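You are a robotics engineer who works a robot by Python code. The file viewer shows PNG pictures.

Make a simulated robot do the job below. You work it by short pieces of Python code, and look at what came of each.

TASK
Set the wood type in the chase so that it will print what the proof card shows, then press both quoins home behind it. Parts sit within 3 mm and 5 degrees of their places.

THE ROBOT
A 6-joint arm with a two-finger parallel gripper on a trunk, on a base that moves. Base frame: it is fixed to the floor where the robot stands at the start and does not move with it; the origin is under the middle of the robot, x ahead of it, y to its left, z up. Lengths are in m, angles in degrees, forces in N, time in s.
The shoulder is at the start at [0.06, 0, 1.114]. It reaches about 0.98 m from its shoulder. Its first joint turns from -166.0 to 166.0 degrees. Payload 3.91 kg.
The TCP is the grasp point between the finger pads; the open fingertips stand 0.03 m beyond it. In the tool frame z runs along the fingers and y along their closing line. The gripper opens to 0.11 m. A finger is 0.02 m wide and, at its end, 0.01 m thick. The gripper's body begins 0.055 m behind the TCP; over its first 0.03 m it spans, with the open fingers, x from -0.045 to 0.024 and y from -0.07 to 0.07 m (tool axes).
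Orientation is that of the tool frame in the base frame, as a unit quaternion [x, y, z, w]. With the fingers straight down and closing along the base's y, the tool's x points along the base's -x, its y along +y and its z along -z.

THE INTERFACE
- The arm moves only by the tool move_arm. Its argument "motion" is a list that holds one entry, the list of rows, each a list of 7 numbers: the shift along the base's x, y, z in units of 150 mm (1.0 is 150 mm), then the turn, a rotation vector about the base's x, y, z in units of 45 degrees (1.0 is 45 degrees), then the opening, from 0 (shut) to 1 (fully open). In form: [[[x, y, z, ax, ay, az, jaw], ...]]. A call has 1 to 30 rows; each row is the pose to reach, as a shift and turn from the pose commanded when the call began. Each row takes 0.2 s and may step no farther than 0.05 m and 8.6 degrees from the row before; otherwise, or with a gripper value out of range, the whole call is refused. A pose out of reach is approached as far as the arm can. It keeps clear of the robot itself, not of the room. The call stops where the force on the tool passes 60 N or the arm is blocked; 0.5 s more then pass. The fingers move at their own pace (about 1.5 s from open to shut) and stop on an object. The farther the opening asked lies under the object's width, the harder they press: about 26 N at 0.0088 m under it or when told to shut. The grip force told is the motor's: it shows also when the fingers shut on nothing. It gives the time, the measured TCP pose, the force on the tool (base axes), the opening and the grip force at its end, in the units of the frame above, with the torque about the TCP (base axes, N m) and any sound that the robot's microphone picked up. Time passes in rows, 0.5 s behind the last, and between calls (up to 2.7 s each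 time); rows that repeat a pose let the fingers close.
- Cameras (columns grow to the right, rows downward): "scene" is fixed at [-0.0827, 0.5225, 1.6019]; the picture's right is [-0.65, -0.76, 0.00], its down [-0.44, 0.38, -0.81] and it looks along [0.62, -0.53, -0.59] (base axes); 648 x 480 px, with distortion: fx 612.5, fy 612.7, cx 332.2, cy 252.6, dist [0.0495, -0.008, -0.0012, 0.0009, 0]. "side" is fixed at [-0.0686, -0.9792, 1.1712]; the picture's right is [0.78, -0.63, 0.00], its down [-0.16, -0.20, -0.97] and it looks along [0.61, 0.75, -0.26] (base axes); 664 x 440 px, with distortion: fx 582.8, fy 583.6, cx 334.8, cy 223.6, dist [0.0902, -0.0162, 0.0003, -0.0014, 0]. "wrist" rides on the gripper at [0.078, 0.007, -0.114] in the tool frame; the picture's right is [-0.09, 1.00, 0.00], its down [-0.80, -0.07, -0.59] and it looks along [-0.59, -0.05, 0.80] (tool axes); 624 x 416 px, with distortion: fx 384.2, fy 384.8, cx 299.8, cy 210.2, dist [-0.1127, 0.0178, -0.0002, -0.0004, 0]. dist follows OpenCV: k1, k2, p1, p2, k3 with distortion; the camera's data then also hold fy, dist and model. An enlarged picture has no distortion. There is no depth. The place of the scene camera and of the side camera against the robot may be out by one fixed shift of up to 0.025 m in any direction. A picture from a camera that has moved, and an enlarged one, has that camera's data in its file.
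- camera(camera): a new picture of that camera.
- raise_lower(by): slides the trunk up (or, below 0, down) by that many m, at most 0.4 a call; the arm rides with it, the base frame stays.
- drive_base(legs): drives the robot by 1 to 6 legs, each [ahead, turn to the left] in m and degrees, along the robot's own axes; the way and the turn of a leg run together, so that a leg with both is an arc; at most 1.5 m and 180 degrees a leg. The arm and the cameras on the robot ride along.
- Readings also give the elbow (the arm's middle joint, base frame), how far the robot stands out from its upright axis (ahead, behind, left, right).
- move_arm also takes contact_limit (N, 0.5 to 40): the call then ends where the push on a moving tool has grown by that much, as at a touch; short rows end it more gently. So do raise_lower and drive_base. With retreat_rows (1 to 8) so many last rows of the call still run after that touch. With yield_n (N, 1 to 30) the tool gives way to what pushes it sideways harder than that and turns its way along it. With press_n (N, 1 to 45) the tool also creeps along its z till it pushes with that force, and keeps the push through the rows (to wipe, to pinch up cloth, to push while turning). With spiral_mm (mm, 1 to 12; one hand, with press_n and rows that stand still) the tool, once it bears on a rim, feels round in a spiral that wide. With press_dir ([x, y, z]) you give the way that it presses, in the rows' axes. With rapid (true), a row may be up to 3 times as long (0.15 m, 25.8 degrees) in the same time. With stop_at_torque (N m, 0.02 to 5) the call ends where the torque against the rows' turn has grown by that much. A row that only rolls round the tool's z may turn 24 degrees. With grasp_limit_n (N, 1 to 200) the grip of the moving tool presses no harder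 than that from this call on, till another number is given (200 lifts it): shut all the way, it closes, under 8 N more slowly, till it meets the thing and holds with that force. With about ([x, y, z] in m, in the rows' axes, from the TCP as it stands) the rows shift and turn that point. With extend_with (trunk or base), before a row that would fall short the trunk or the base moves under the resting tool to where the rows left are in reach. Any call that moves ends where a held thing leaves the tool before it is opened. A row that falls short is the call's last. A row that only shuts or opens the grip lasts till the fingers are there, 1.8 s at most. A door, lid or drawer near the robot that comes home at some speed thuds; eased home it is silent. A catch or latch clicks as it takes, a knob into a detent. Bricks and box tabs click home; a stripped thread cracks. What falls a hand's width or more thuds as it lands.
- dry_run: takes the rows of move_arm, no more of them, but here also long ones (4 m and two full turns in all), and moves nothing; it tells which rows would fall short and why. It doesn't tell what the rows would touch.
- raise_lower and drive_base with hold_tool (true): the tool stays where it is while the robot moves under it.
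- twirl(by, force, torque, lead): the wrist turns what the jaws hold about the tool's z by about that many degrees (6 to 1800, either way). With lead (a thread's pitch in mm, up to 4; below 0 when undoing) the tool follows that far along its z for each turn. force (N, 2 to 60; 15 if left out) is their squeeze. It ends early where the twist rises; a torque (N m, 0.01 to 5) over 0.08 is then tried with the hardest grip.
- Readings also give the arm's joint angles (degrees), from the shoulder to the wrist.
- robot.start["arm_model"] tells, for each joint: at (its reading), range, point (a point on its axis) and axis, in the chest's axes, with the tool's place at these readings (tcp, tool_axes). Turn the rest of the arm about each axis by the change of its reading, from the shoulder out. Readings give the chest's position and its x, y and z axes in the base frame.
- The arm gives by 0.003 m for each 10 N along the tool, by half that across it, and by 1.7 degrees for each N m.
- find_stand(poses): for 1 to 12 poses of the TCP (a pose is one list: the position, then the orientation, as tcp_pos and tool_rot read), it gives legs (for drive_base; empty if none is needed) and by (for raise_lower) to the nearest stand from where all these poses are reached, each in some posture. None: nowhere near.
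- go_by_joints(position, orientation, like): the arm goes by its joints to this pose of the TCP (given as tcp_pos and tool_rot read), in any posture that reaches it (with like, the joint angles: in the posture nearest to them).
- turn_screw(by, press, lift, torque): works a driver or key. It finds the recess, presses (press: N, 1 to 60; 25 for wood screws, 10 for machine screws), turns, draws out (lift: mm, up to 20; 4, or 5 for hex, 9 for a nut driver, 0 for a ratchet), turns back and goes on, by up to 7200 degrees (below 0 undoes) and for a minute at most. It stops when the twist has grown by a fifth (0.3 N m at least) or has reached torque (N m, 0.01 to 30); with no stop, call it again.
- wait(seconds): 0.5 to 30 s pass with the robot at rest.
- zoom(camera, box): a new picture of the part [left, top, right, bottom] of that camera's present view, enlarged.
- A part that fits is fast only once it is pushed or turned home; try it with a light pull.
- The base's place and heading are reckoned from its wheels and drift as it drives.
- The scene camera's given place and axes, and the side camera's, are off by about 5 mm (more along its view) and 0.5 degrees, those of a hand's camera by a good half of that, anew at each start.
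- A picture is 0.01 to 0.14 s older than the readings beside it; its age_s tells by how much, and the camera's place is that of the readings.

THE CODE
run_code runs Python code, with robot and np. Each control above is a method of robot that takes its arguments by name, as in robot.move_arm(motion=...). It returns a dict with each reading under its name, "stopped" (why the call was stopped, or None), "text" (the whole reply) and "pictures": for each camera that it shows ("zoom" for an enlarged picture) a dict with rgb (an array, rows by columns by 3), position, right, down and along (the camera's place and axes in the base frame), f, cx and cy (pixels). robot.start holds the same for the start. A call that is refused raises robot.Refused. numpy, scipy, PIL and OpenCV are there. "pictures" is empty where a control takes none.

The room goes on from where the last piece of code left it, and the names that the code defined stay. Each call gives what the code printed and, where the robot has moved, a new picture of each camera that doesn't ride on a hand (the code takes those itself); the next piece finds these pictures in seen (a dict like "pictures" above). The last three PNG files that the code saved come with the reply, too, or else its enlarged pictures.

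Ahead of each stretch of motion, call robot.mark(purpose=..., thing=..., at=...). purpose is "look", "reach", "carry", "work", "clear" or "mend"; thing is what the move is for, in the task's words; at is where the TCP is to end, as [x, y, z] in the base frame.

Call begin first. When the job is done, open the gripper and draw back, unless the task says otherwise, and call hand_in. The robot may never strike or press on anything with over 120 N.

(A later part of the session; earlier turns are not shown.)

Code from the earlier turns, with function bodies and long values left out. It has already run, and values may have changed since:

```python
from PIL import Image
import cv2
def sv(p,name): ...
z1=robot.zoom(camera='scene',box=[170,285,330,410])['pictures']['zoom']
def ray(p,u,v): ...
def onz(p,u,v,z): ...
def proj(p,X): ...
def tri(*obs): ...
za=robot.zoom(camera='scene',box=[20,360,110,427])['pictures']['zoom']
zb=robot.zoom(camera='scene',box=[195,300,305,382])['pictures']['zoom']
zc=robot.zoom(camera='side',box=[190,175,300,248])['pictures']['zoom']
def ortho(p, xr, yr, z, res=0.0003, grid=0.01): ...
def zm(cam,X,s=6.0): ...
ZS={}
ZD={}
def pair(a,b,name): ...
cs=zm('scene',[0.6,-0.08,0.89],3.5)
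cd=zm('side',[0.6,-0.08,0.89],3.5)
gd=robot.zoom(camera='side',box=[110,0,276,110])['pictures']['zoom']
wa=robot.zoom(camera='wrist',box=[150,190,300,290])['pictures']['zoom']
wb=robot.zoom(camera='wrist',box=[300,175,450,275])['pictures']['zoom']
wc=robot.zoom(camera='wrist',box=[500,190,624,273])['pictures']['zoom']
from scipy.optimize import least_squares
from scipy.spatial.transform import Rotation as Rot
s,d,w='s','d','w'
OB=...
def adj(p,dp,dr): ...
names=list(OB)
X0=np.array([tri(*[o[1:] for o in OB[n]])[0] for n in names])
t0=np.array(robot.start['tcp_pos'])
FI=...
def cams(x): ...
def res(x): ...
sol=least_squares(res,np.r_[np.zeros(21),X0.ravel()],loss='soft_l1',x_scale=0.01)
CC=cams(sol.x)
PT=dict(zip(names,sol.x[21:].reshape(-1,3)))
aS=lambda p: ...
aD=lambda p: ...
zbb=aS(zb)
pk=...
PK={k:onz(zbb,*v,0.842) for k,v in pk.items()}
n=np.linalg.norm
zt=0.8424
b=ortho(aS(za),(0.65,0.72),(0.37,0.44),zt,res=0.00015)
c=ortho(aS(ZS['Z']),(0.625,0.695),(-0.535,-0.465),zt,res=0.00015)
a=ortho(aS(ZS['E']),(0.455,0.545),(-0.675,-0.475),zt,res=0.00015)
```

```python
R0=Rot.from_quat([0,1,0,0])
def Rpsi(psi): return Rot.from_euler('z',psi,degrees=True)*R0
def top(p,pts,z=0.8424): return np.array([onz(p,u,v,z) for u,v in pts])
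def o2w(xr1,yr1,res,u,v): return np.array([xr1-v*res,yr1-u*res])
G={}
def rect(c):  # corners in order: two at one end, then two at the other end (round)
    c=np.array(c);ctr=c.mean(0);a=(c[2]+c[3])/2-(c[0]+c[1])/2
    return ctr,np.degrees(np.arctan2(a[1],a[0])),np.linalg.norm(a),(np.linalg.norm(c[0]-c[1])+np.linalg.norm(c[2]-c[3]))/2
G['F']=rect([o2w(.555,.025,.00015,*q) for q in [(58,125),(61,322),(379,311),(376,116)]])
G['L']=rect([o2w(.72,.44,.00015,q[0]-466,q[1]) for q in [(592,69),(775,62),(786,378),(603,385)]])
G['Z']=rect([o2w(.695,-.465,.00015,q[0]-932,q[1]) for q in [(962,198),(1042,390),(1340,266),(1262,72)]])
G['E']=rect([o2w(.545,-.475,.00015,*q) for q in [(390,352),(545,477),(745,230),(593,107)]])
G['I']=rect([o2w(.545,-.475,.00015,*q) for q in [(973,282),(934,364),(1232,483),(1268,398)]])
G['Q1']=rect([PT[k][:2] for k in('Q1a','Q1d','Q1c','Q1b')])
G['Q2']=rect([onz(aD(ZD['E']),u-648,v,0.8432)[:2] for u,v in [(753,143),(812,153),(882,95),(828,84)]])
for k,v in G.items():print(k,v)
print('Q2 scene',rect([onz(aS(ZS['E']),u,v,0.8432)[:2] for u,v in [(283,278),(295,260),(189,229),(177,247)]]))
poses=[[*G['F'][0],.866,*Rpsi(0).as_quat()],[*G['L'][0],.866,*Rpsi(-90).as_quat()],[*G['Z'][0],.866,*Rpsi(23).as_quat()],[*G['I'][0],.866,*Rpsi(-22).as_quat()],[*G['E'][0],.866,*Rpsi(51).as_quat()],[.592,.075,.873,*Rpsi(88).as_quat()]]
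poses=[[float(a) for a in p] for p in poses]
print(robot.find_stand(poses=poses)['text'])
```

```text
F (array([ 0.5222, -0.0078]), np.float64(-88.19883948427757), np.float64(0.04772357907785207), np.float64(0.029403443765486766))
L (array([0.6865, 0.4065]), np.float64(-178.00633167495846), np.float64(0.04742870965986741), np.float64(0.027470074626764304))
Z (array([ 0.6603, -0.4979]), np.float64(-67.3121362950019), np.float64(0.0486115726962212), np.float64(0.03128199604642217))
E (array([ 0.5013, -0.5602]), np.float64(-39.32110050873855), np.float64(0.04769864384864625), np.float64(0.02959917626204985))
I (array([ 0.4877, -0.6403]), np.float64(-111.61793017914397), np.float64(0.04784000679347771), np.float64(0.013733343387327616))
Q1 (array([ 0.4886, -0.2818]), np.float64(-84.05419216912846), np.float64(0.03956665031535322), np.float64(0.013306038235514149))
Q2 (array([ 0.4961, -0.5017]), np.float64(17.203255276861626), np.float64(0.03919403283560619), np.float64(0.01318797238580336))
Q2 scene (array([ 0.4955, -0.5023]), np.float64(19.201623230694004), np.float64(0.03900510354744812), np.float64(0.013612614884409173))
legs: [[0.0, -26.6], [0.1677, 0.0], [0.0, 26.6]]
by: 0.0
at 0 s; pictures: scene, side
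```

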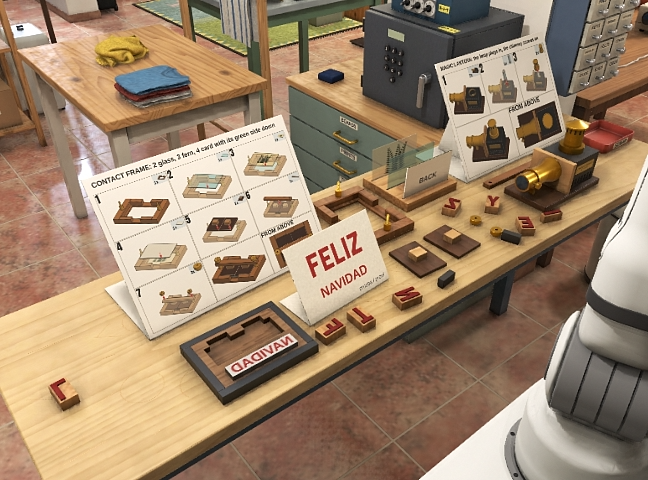

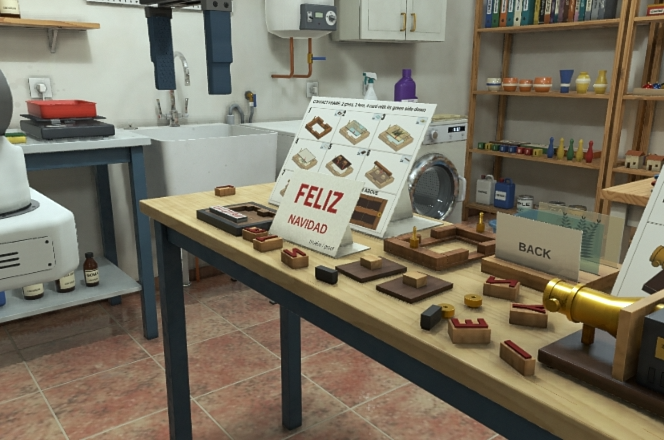

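```python
p0=np.array(robot.start['tcp_pos'])
for nm,psi in dict(F=0,L=-88,Z=23,I=-22,E=51,Q2=-72).items():
    for zz in (0.866,0.95):
        t=np.array([*G[nm][0],zz])-[0.12,0,0]-p0
        r=robot.dry_run(motion=[[[*map(float,t/0.15),0,0,psi/45,0.6]]])
        print(nm,zz,r['text'][:200].replace('\n',' | '))
ls=robot.zoom(camera='scene',box=[390,100,630,278])['pictures']['zoom'];ld=robot.zoom(camera='side',box=[424,195,664,400])['pictures']['zoom']
pair(ls,ld,'pl.png')
```

```text
F 0.866 every row is in reach
F 0.95 every row is in reach
L 0.866 every row is in reach
L 0.95 every row is in reach
Z 0.866 every row is in reach
Z 0.95 every row is in reach
I 0.866 every row is in reach
I 0.95 every row is in reach
E 0.866 every row is in reach
E 0.95 every row is in reach
Q2 0.866 every row is in reach
Q2 0.95 every row is in reach
at 0 s; pictures: scene, side, pl.png
```

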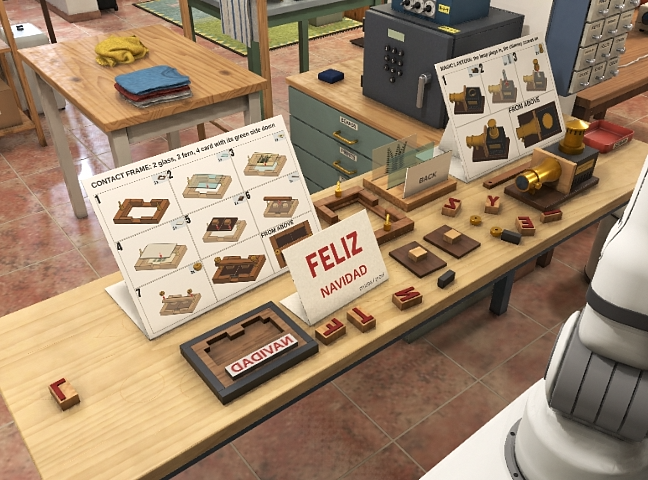

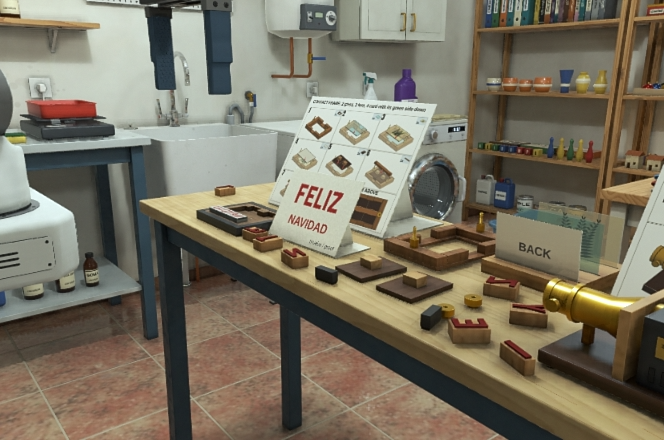

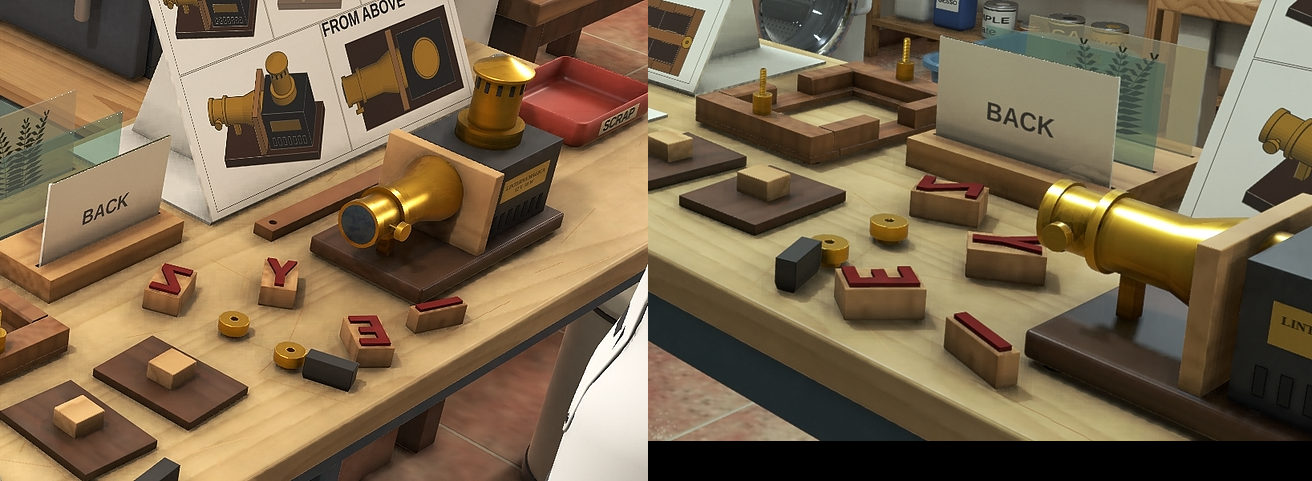

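```python
T=lambda a,b:tri((aS(ls),*a),(aD(ld),b[0]-648,b[1]))
print('plate near top',T((497,177),(1199,245)))
print('base corner',T((434,288),(1027,335)))
print('knob',T((403,232),(1058,237)))
print('BACK tl',T((50,183),(941,36)),'tr',T((168,134),(1120,77)))
o,dd=ray(aS(ls),506,57);print('chimney',o+dd*(0.58-o[0])/dd[0])
o,dd=ray(aS(ls),358,224);print('lens',o+dd*(0.58-o[0])/dd[0])
print('table edge',onz(aS(ZS['F']),500,320,0.8235),onz(aS(ZS['E']),450,350,0.8235))

ST={'pos':np.array(robot.start['tcp_pos']),'rot':Rot.from_quat(robot.start['tool_rot']),'jaw':1.0}
def upd(r,show=True):
    ST['pos']=np.array(r['tcp_pos']);ST['rot']=Rot.from_quat(r['tool_rot']);ST['r']=r
    if show:
        M=ST['rot'].as_matrix()
        print('t',r['time'],'pos',ST['pos'],'psi %.2f'%psi_now(),'z-axis',M[:,2],'F',r['contact_force'],'T',r['torque'],'w',r['gripper_width'],'g',r['grip_force'],'stop',r['stopped'],'j',r['joint angles'])
        for l in r['text'].split('\n'):
            if any(k in l.lower() for k in('sound','click','thud','short','heard','micro')):print(l)
    return r
def psi_now():
    y=ST['rot'].as_matrix()[:,1];return np.degrees(np.arctan2(-y[0],y[1]))
def plan(wps,psi,jaw=None,vmax=0.04,wmax=7.5,blend=0.04,turn=(0.1,0.9),jw=(0.0,0.7),nmin=3,hold=0):
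    """smooth path through waypoints (corners rounded), turning and opening on the way"""
    P=[ST['pos']]+[np.array(w,float) for w in wps];pts=[P[0]]
    for i in range(1,len(P)-1):
        a,b,c=P[i-1],P[i],P[i+1];la,lc=np.linalg.norm(b-a),np.linalg.norm(c-b)
        A=b-(b-a)/la*min(blend,la*(0.5 if i>1 else 0.7));C=b+(c-b)/lc*min(blend,lc*(0.5 if i<len(P)-2 else 0.7))
        pts+=[(1-t)**2*A+2*t*(1-t)*b+t*t*C for t in np.linspace(0,1,12)]
    pts=np.array(pts+[P[-1]]);sl=np.r_[0,np.cumsum(np.linalg.norm(np.diff(pts,axis=0),axis=1)+1e-9)];L=sl[-1]
    ps0=psi_now();dpsi=psi-ps0;tilt=(Rpsi(ps0)*ST['rot'].inv()).as_rotvec()
    j0=ST['jaw'];j1=j0 if jaw is None else jaw
    def prof(t,a=0.25):
        v=1/(1-a);return np.where(t<a,v*t*t/(2*a),np.where(t>1-a,1-v*(1-t)**2/(2*a),v*(t-a/2)))
    for N in range(nmin,61):
        t=np.arange(1,N+1)/N;sv_=prof(t)*L
        X=np.stack([np.interp(sv_,sl,pts[:,k]) for k in range(3)],-1)
        u=prof(np.clip((t-turn[0])/(turn[1]-turn[0]),0,1),0.15)
        if np.linalg.norm(np.diff(np.vstack([P[0],X]),axis=0),axis=1).max()<=vmax and np.abs(np.diff(np.r_[0,u*dpsi])).max()<=wmax:break
    rows=[]
    for x,uu,tt in zip(X,u,t):
        rv=(Rot.from_euler('z',uu*dpsi,degrees=True)*Rot.from_rotvec(tilt*uu)).as_rotvec(degrees=True)
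        j=j0+(j1-j0)*np.clip((tt-jw[0])/(jw[1]-jw[0]),0,1)
        rows.append([*map(float,(x-P[0])/0.15),*map(float,rv/45),float(j)])
    rows+=[rows[-1]]*hold
    return rows
def run(rows,**kw):
    r=robot.move_arm(motion=[rows],**kw);ST['jaw']=rows[-1][6];return upd(r)
def go(wps,psi,jaw=None,kw={},**k): return run(plan(wps,psi,jaw,**k),**kw)
def wz(X=None,s=1.0,box=None):
    p=robot.camera(camera='wrist')['pictures']['wrist']
    if X is None and box is None:return p
    if box is None:
        H,W=p['rgb'].shape[:2];u,v=proj(p,X)[0];w_=W/s/2;h=H/s/2
        u=min(max(u,w_),W-w_);v=min(max(v,h),H-h);box=[int(round(a)) for a in(u-w_,v-h,u+w_,v+h)]
    return robot.zoom(camera='wrist',box=box)['pictures']['zoom']
```

```text
plate near top (array([ 0.5129, -0.7368,  0.9204]), [0.0004, 0.0004])
base corner (array([ 0.5039, -0.6576,  0.8442]), [0.0008, 0.0008])
knob (array([ 0.5397, -0.6492,  0.8878]), [0.0003, 0.0003])
BACK tl (array([ 0.7424, -0.4242,  0.9278]), [0.0006, 0.0006]) tr (array([ 0.74  , -0.572 ,  0.9273]), [0.0002, 0.0002])
chimney [ 0.58   -0.8333  0.9807]
lens [ 0.58   -0.6442  0.8795]
table edge [ 0.4647 -0.033   0.8235] [ 0.4241 -0.5367  0.8235]
at 0 s; pictures: none, as the robot has not moved
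```

```python
robot.mark(purpose='reach',thing='wood type F',at=[0.522,-0.008,0.866])
r=upd(robot.drive_base(legs=[[0.12,0]]));print(r['robot x, y, heading'],r['chest position'])
r=go([[0.50,-0.05,0.99],[0.522,-0.008,0.905]],1.8,jaw=0.58,blend=0.08,vmax=0.045)
WF=wz();sv(WF,'w.png')
WFz=wz([0.522,-0.008,0.8424],2.5);sv(WFz,'wz.png')
```

```text
t 1.6 pos [ 0.3292 -0.4156  1.1649] psi 0.11 z-axis [ 0.  0. -1.] F [-0.4, 1.3, 0.3] T [-0.02, -0.02, -0.03] w 0.1102 g 0.0 stop None j [70.6, 7.9, 0.0, 109.1, 0.0, 63.0, -70.6]
[0.1215, 0.0023, 0.0] [0.1215, -0.0006, 1.1137]
t 5.1 pos [ 0.5209 -0.0063  0.9062] psi 1.72 z-axis [ 0.    -0.002 -1.   ] F [-0.6, 0.0, 0.1] T [0.01, 0.02, 0.02] w 0.0641 g 0.0 stop None j [1.1, 25.5, 0.0, 139.4, -0.4, 15.1, -2.4]
at 5 s; pictures: scene, side, w.png, wz.png
```

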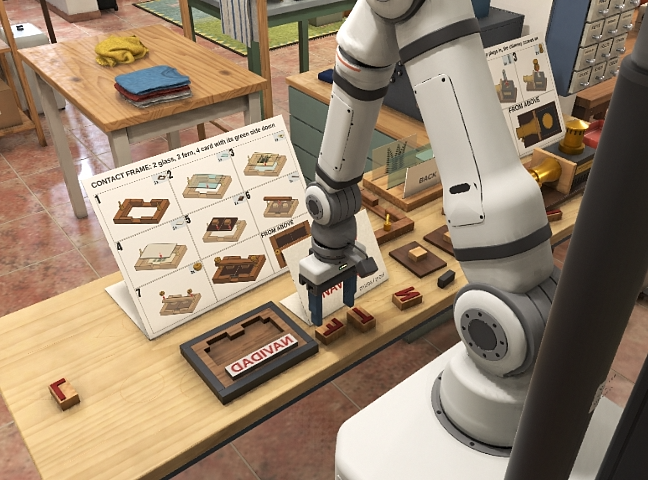

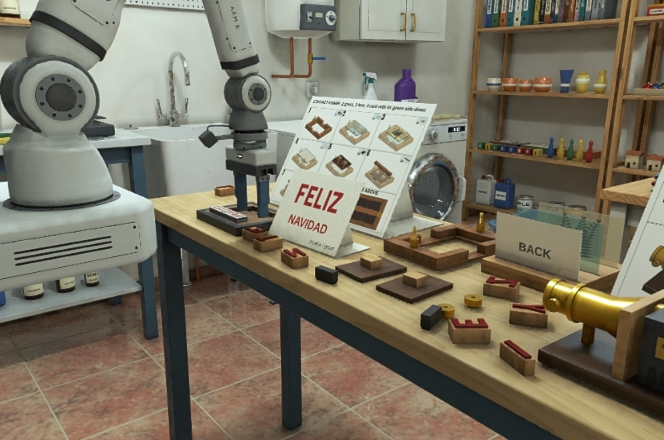

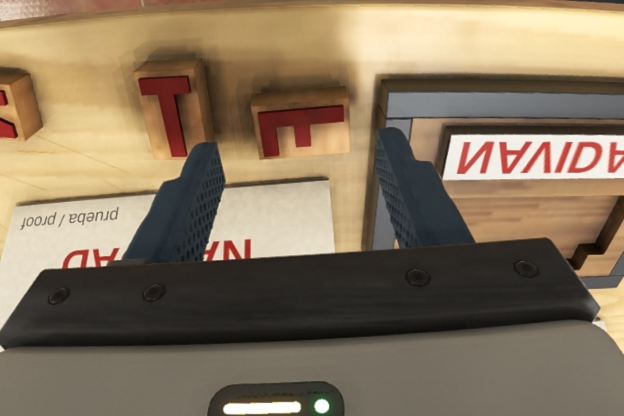

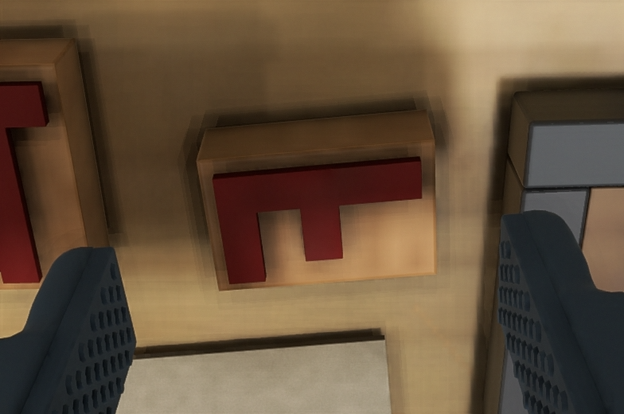

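```python
hF=dict(ST)
WFa=wz(box=[170,120,290,200]);WFb=wz(box=[340,105,460,185]);WFc=wz(box=[424,105,624,238])
pair(WFa,WFb,'p1.png');sv(WFc,'p2.png')
gs=zm('scene',[0.53,0.0,0.89],5);gd2=zm('side',[0.53,0.0,0.89],6)
def draw(p,segs,name=None,col=(0,255,0),scale=1):
    im=np.ascontiguousarray(np.asarray(p['rgb']).astype(np.uint8))
    if scale!=1: im=cv2.resize(im,None,fx=scale,fy=scale,interpolation=cv2.INTER_CUBIC)
    for a,b in segs:
        uv=((proj(p,np.linspace(a,b,8))+0.5)*scale-0.5)
        cv2.polylines(im,[np.round(uv*16).astype(np.int32)],False,col,1,cv2.LINE_AA,4)
    if name:Image.fromarray(im).save(name)
    return {'rgb':im}
def finger_segs(st,w):
    M=st['rot'].as_matrix();S_=[]
    for sg in(1,-1):
        c=[st['pos']+M@np.array([x,sg*y,0.03]) for x,y in[(0.01,w/2),(-0.01,w/2),(-0.01,w/2+0.01),(0.01,w/2+0.01)]]
        S_+=[(c[i],c[(i+1)%4]) for i in range(4)]+[(q,q-M[:,2]*0.03) for q in c]
    return S_
fs=finger_segs(hF,0.0641)
pair(draw(aS(gs),fs),draw(aD(gd2),fs),'p3.png')
pair(draw(WFa,fs),draw(WFb,fs),'p1.png')
M=hF['rot'].as_matrix();print(M.T@(WF['position']-hF['pos']),M.T@WF['right'],M.T@WF['down'],M.T@WF['along'])
```

```text
[ 0.0785  0.0057 -0.1134] [-0.0868  0.9962 -0.0008] [-0.8016 -0.0703 -0.5939] [-0.5916 -0.051   0.8046]
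at 5 s; pictures: p2.png, p3.png, p1.png
```

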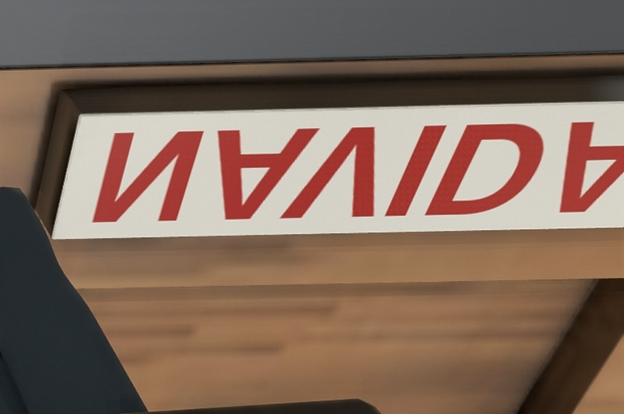

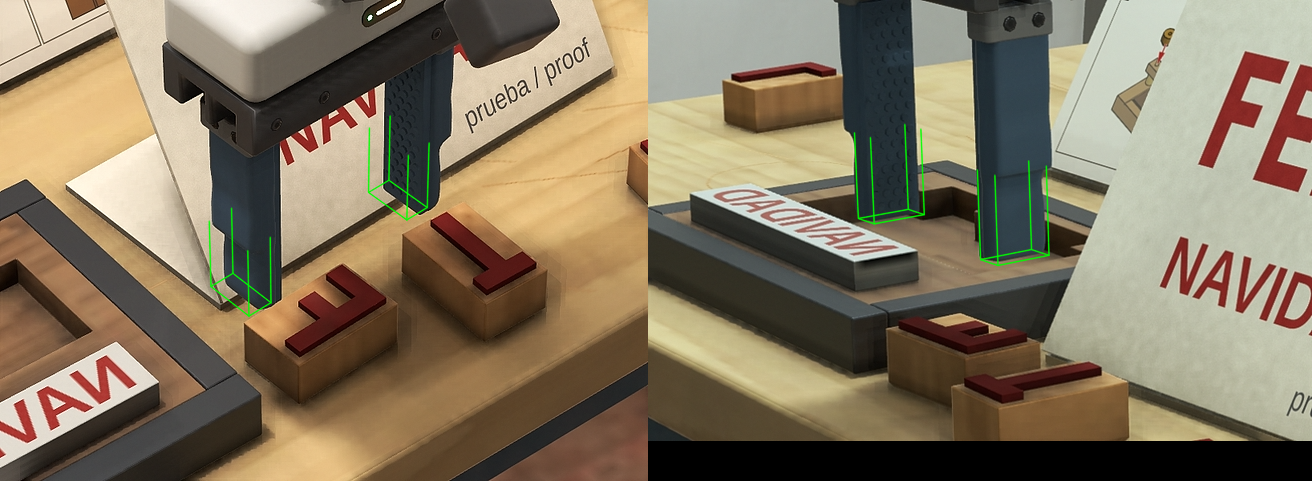

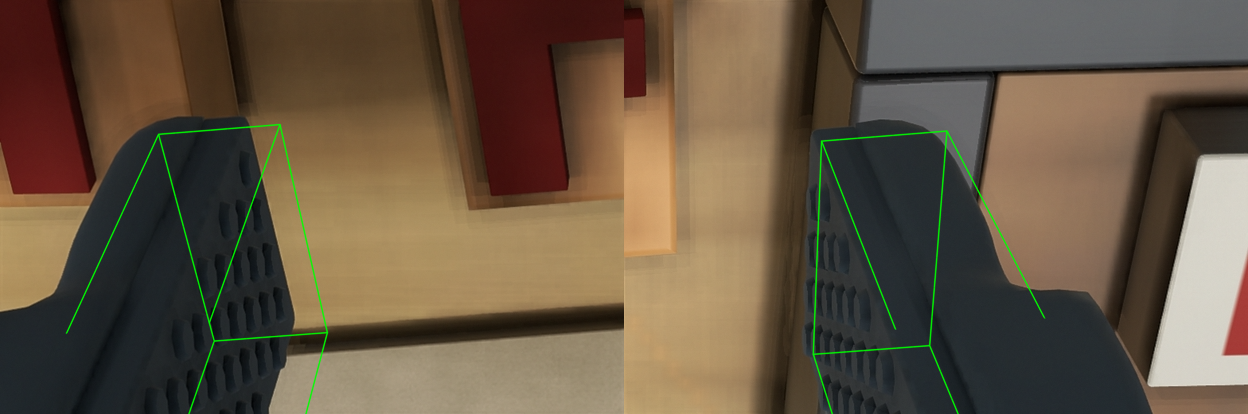

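```python
from scipy.ndimage import map_coordinates,gaussian_filter
def camR(p): 
    return Rot.from_matrix(np.stack([p['right'],p['down'],p['along']],1))
Wst=robot.start['pictures']['wrist']
RTC=R0.inv()*camR(Wst);PTC=np.array([0.078,0.007,-0.114])
def hand(p):
    R=camR(p)*RTC.inv();return {'pos':np.array(p['position'])-R.apply(PTC),'rot':R}
def psi_of(R):
    y=R.as_matrix()[:,1];return np.degrees(np.arctan2(-y[0],y[1]))
h=hand(WF);print(h['pos'],psi_of(h['rot']),h['rot'].as_matrix()[:,2],hand(Wst)['pos'])
for i in range(2):
    q=wz();print(q['position'],q['along'],q['age_s'])
fs=finger_segs(h,0.0641)
pair(draw(WFa,fs),draw(WFb,fs),'p1.png')
Image.fromarray(ortho(WFz,(0.49,0.57),(-0.06,0.06),0.8424,res=0.00015)).save('o1.png')
Image.fromarray(ortho(WF,(0.47,0.66),(-0.16,0.2),0.8424,res=0.0003)).save('o2.png')
```

```text
[ 0.5205 -0.0075  0.9056] 1.7783021539632649 [-0.0002 -0.0021 -1.    ] [ 0.2052 -0.4145  1.1645]
[ 0.4423 -0.0027  1.0196] [ 0.5929 -0.0348 -0.8045] 0.098
[ 0.4423 -0.0027  1.0196] [ 0.5929 -0.0348 -0.8045] 0.098
at 5 s; pictures: p1.png, o1.png, o2.png
```

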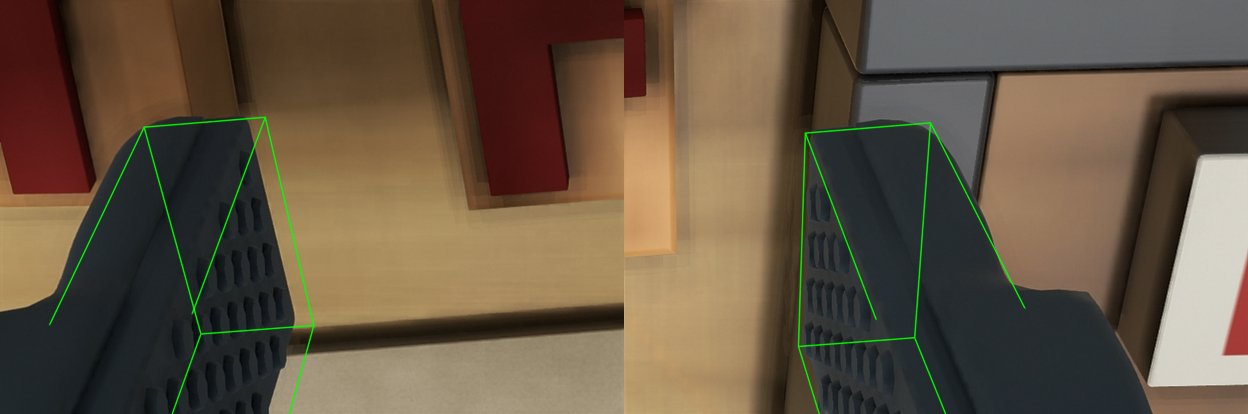

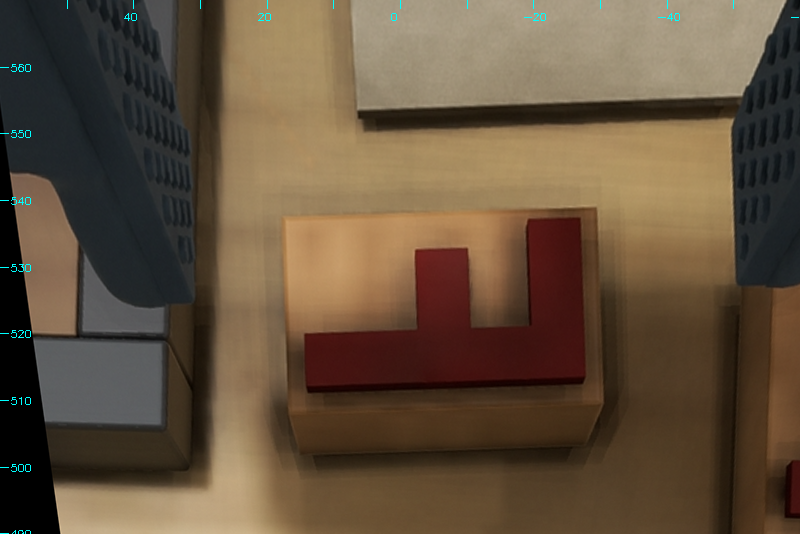

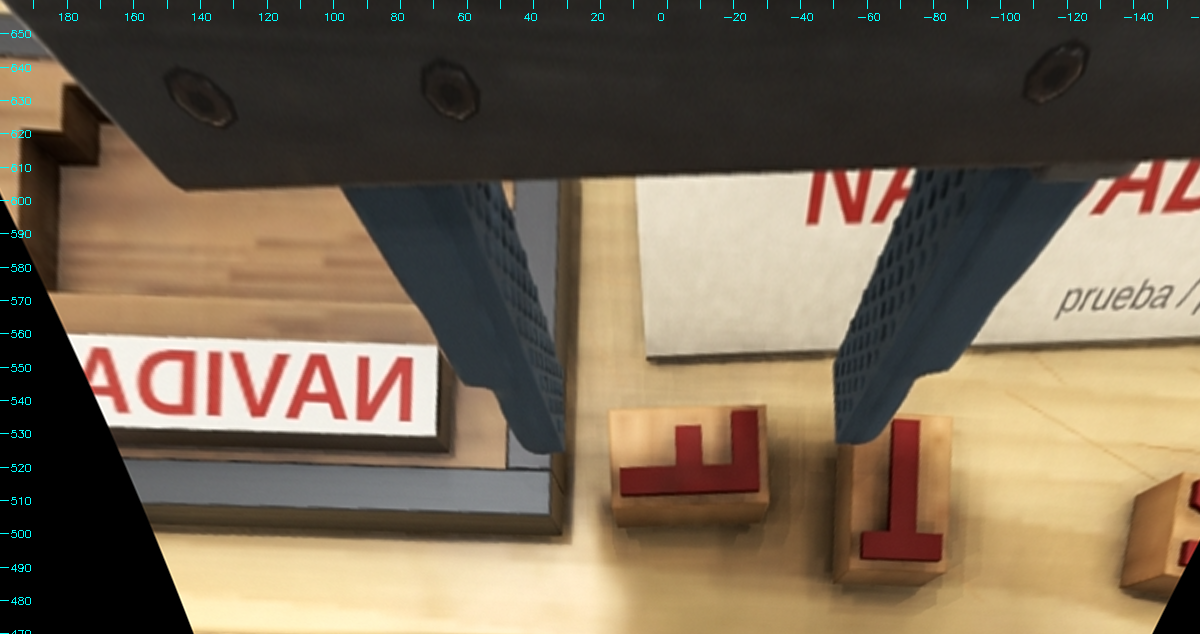

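```python
def edge_pts(p,a,b,n=12,rad=6,sign=0,trim=0.12,sig=1.0):
    """measured edge points (pixels) near projected segment a-b"""
    im=np.asarray(p['rgb']).astype(float);H,W=im.shape[:2]
    im=np.log(np.stack([gaussian_filter(im[...,k],sig) for k in range(3)],-1)+25)
    out=[]
    a=np.array(a,float);b=np.array(b,float)
    for t in np.linspace(trim,1-trim,n):
        P=a+(b-a)*t;u=proj(p,P)[0];d_=proj(p,P+(b-a)*0.01)[0]-u;d_/=np.linalg.norm(d_);nn=np.array([-d_[1],d_[0]])
        if not(rad+3<u[0]<W-rad-3 and rad+3<u[1]<H-rad-3):continue
        ss=np.arange(-rad,rad+0.01,0.25);prof=0
        for off in(-3,-1.5,0,1.5,3):
            q=u+ss[:,None]*nn+off*d_
            prof=prof+np.stack([map_coordinates(im[...,k],[q[:,1],q[:,0]],order=3,prefilter=False) for k in range(3)],-1)/5
        g=np.linalg.norm(np.gradient(prof,axis=0),axis=1);i=g.argmax()
        if 0<i<len(ss)-1 and g[i]>0.003: out.append((t,u+ss[i]*nn,nn))
    return out
def fit_edges(build,x0,prior=None,rads=(10,5,3),**k):
    """build(x)-> list of (picture, a, b)"""
    x=np.array(x0,float)
    for rad in rads:
        M_=[edge_pts(p,a,b,rad=rad,**k) for p,a,b in build(x)]
        def rs(x):
            r=[]
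            for (p,a,b),m in zip(build(x),M_):
                if not m:continue
                a=np.array(a);b=np.array(b);t=np.array([q[0] for q in m]);U=proj(p,a+t[:,None]*(b-a))
                r+=list(((U-np.array([q[1] for q in m]))*np.array([q[2] for q in m])).sum(1))
            if prior is not None:r+=list(prior(x))
            return np.array(r)
        so=least_squares(rs,x,loss='cauchy',f_scale=0.7,x_scale='jac');x=so.x
    return x,np.median(np.abs(so.fun))
def frame(cx,cy,deg):
    c,s_=np.cos(np.radians(deg)),np.sin(np.radians(deg))
    return lambda a,b,z:np.array([cx+c*a-s_*b,cy+s_*a+c*b,z])
# chase model in the scene picture: origin = pocket centre, a along +x, b along +y
def pocket(x,z=0.842):
    f=frame(*x[:3]);hl,hw,sd,b1,b2,b3,b4=x[3:10]
    c=[f(-hl,hw,z),f(-hl,-hw,z),f(hl,-hw,z),f(hl,b1,z),f(hl+sd,b1,z),f(hl+sd,b2,z),f(hl,b2,z),f(hl,b3,z),f(hl+sd,b3,z),f(hl+sd,b4,z),f(hl,b4,z),f(hl,hw,z)]
    return [(c[i],c[(i+1)%12]) for i in range(12)]
zb6=aS(zm('scene',[0.612,0.135,0.85],6))
xp,e=fit_edges(lambda x:[(zbb,a,b) for a,b in pocket(x)],[0.5943,0.1261,-2.0,0.0242,0.0673,0.014,-0.0555,-0.015,0.0145,0.055],rads=(5,3))
print(xp,e);draw(zbb,pocket(xp),'p1.png',scale=2)
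BW={}
def blk(x,z=0.8424):
    f=frame(*x[:3]);hl,hw=x[3:5];c=[f(-hl,hw,z),f(-hl,-hw,z),f(hl,-hw,z),f(hl,hw,z)]
    return [(c[i],c[(i+1)%4]) for i in range(4)]
xF,e=fit_edges(lambda x:[(WFz,a,b) for a,b in blk(x)],[0.5235,-0.0065,91.55,0.0236,0.01475],rads=(4,3));print(xF,e)
draw(WFz,blk(xF)+pocket(xp),'p2.png',scale=2)
draw(WF,blk(xF)+pocket(xp),'p3.png',scale=2)
```

```text
[ 0.5943  0.1261 -2.      0.0242  0.0673  0.014  -0.0549 -0.0141  0.0145
  0.0555] 0.7499999138065098
[ 0.524  -0.0066 92.0101  0.0234  0.0143] 0.2120001770139106
at 5 s; pictures: p1.png, p2.png, p3.png
```

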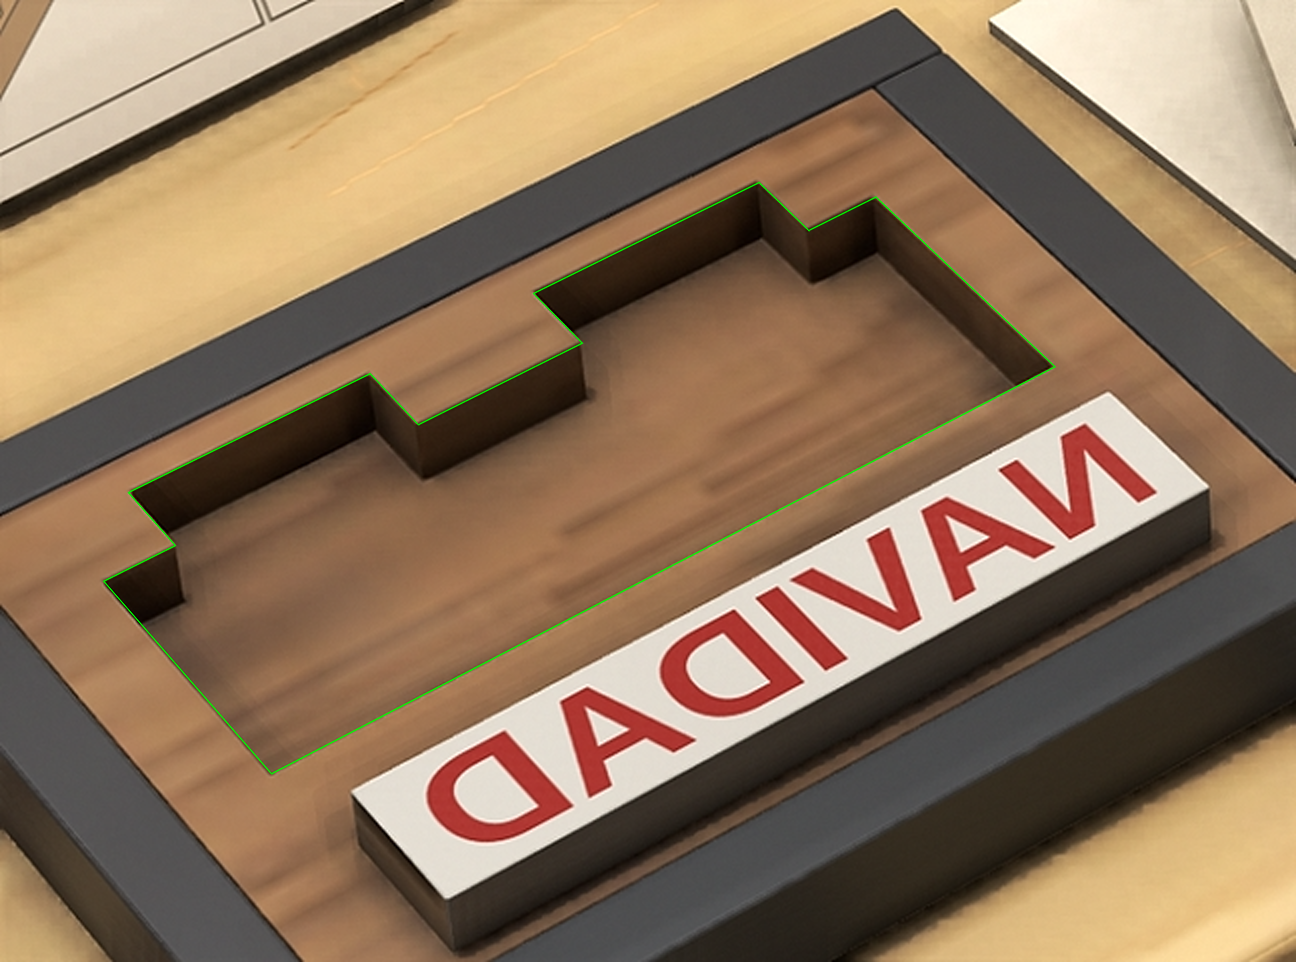

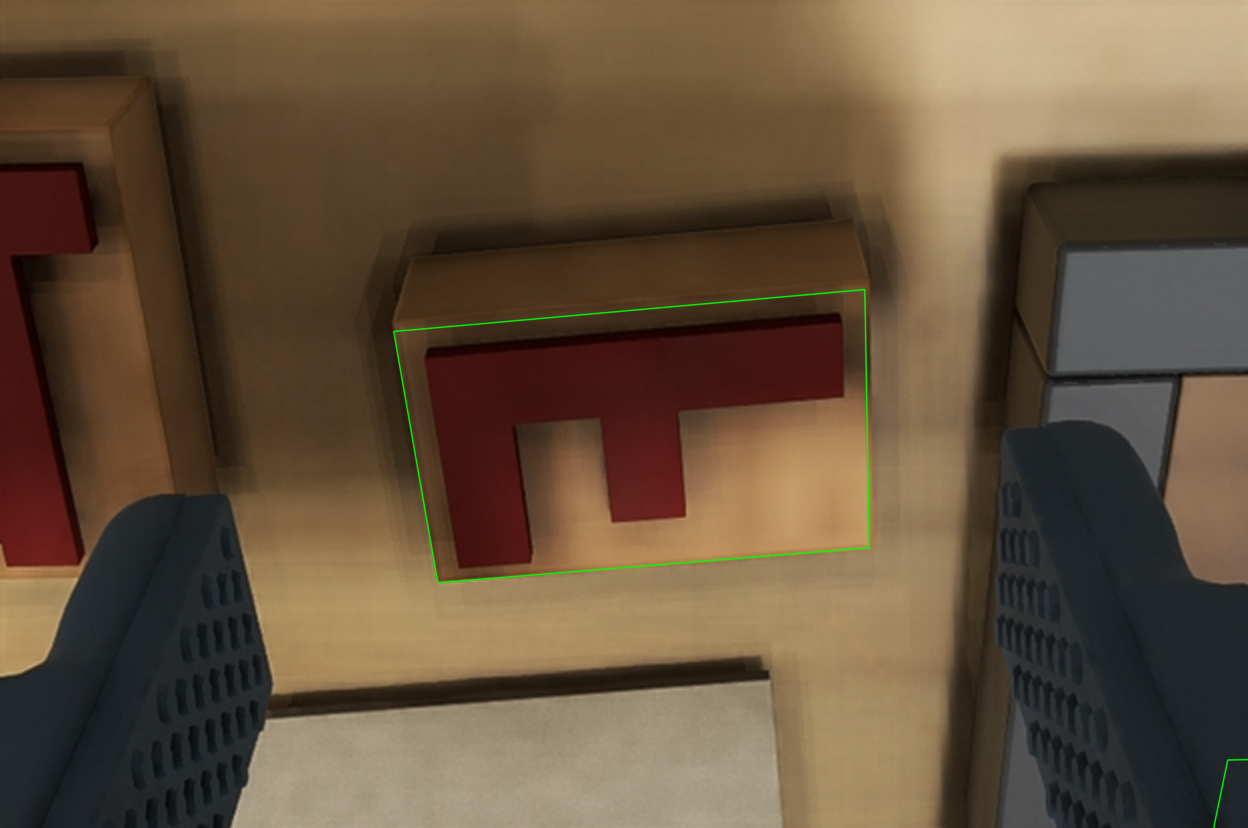

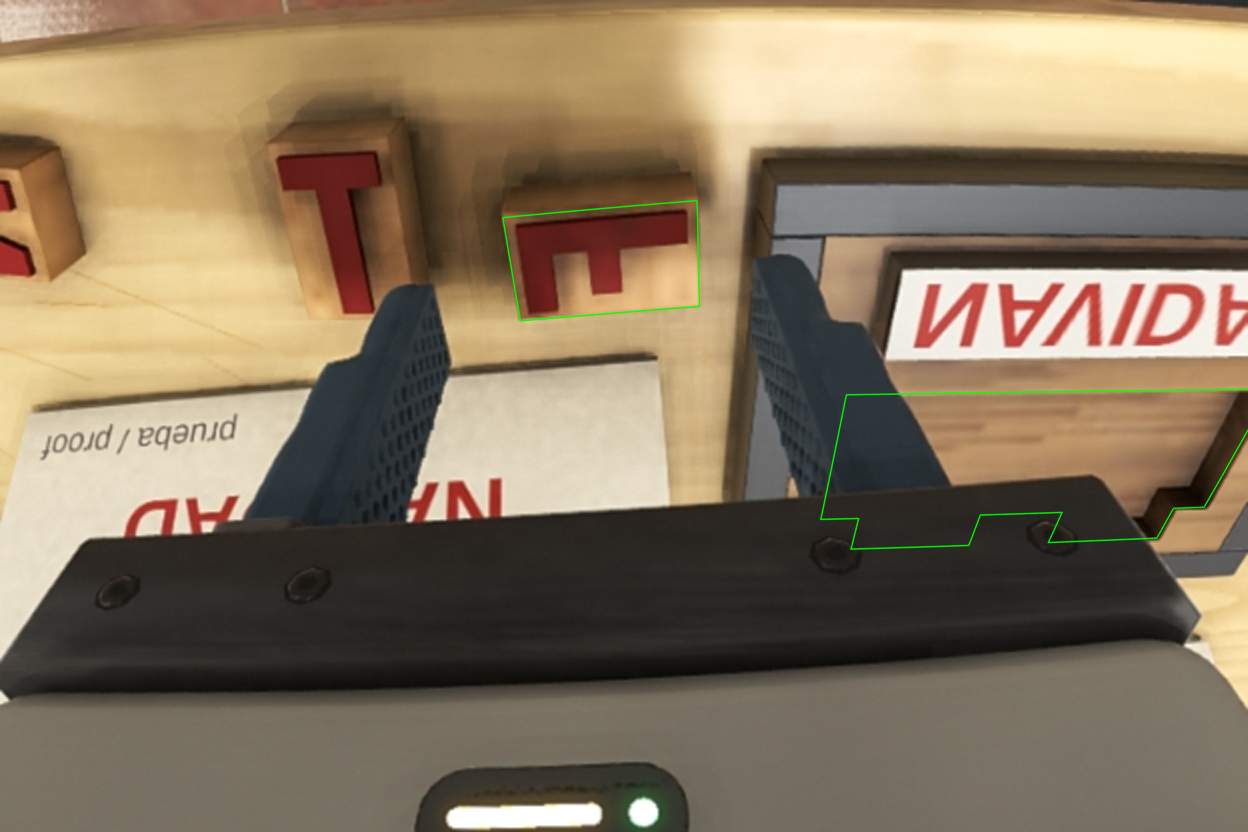

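```python
ZW=0.841;ZG=ZW-0.006+0.03
_upd=upd
def upd(r,show=True):
    _upd(r,False);p=wz();h=hand(p);ST.update(h);ST['pic']=p
    print('t',r['time'],'pos',ST['pos'],'read',r['tcp_pos'],'psi %.2f'%psi_now(),'zax',ST['rot'].as_matrix()[:2,2],'F',r['contact_force'],'T',r['torque'],'w',r['gripper_width'],'g',r['grip_force'],'stop',r['stopped'])
    for l in r['text'].split('\n'):
        if any(k in l.lower() for k in('sound','click','thud','short','heard','micro')):print(l)
    return r
ST.update(hand(WF))
r=go([[0.524,-0.0063,0.885],[0.524,-0.0063,ZG]],1.7,jaw=0.5,vmax=0.012,jw=(0,0.4))
sv(wz([0.524,-0.0065,0.841],2.5),'wz.png')
pair(zm('scene',[0.53,0.0,0.85],6),zm('side',[0.53,0.0,0.85],6),'p1.png')
```

```text
t 6.5 pos [ 0.5234 -0.0065  0.864 ] read [0.5245, -0.0048, 0.864] psi 1.70 zax [ 0.0022 -0.0027] F [0.0, -0.5, 0.1] T [-0.02, 0.0, 0.03] w 0.0552 g 0.1 stop None
at 7 s; pictures: scene, side, wz.png, p1.png
```

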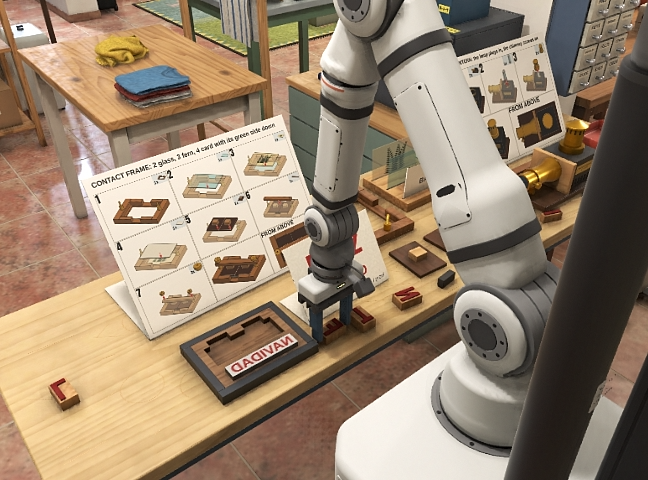

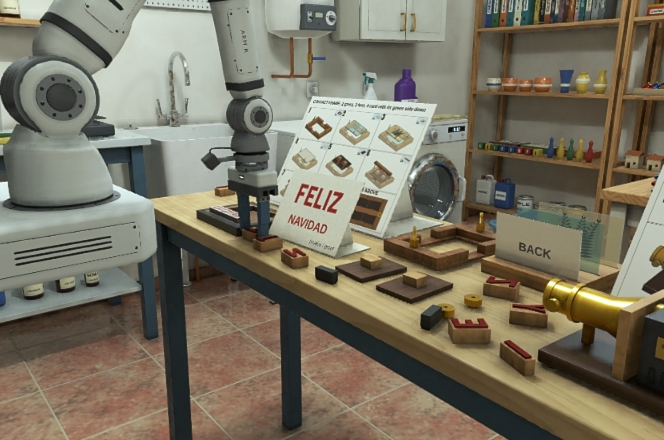

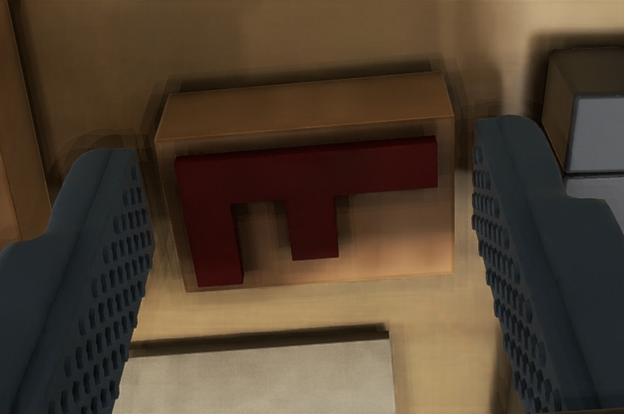

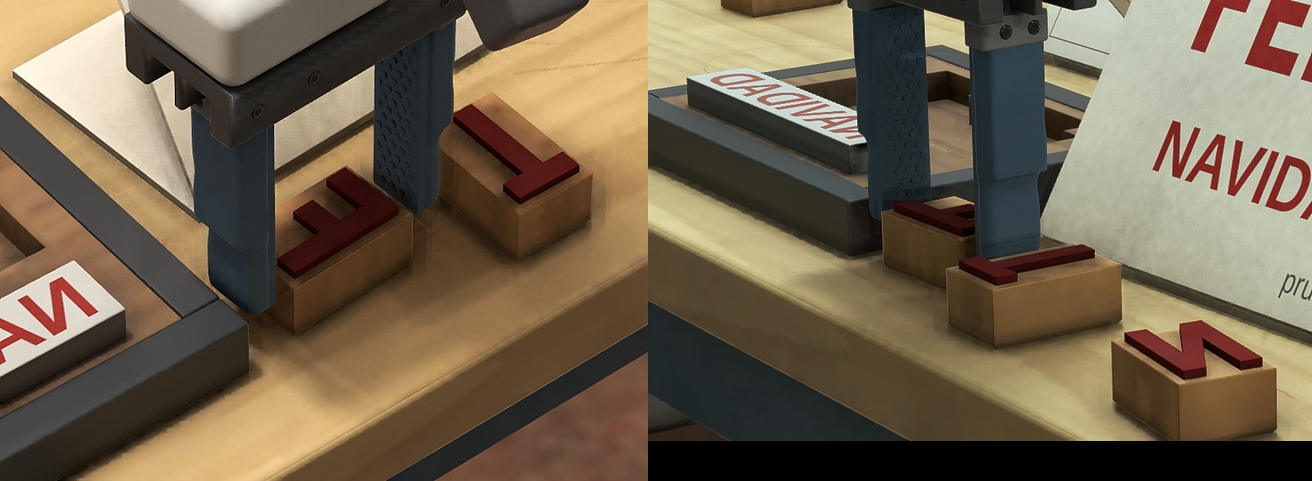

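```python
WFz2=wz([0.524,-0.0065,0.841],2.5)
def red_mask(p):
    im=np.asarray(p['rgb']).astype(float)+1
    return im[...,0]/(im[...,1]+5)
# corners of the red face in both views
for a,b in [((214,174),(177,156)),((421,157),(437,136)),((421,198),(437,187)),((342,259),(339,258)),((229,283),(196,286))]:
    print(tri((WFz,*a),(WFz2,*b)))
r=run([[0,0,0,0,0,0,0.3]])
WFh=wz([0.524,-0.0065,0.841],2.5);sv(WFh,'wz.png');hFh=hand(WFh)
```

```text
(array([ 0.5141, -0.0279,  0.8383]), [0.0001, 0.0001])
(array([0.5133, 0.0147, 0.8374]), [0.0001, 0.0001])
(array([0.5203, 0.0143, 0.8418]), [0.0001, 0.0001])
(array([ 0.5332, -0.0023,  0.8417]), [0.0, 0.0])
(array([ 0.5366, -0.0271,  0.8435]), [0.0003, 0.0003])
t 7.3 pos [ 0.5235 -0.0065  0.8638] read [0.5246, -0.0049, 0.8638] psi 1.71 zax [ 0.0022 -0.0024] F [0.3, -0.3, 0.2] T [0.02, -0.03, 0.0] w 0.0468 g 25.7 stop None
at 7 s; pictures: scene, side, wz.png
```

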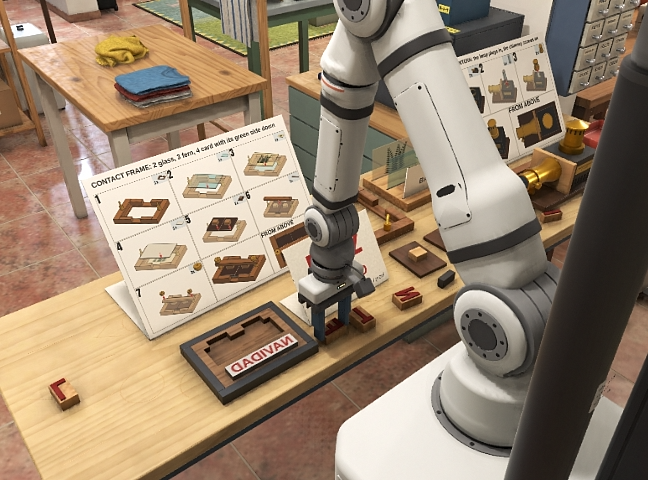

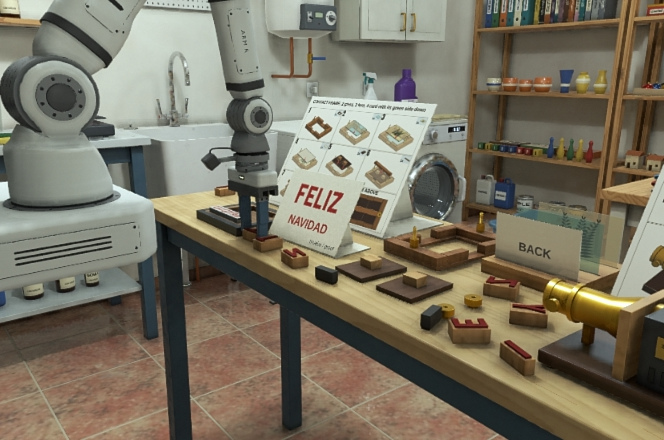

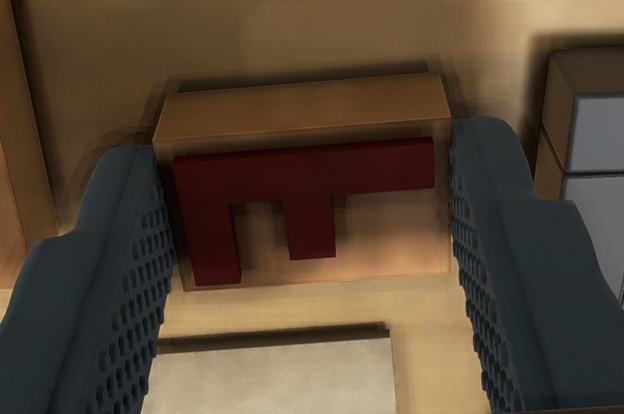

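```python
PF=frame(0.5943+0.0013,0.1261+0.0013,-2.0)
tF=PF(0,-0.052,0.889)
robot.mark(purpose='carry',thing='wood type F',at=[float(tF[0]),float(tF[1]),0.871])
r=go([[0.524,-0.0065,0.925],[tF[0],tF[1],0.925],tF],88.0,vmax=0.025,blend=0.025,turn=(0.12,0.88))
W1=wz();sv(W1,'w.png')
W1z=wz(tF-[0,0,0.04],2.2);sv(W1z,'wz.png')
pair(zm('scene',tF-[0,0,0.04],6),zm('side',tF-[0,0,0.04],6),'p1.png')
```

```text
t 11.2 pos [0.5948 0.0765 0.8901] read [0.5943, 0.0755, 0.8908] psi 87.94 zax [-0.0025  0.0005] F [-0.8, 1.1, 0.3] T [0.01, 0.0, 0.03] w 0.0468 g 25.8 stop None
at 11 s; pictures: scene, side, w.png, wz.png, p1.png
```

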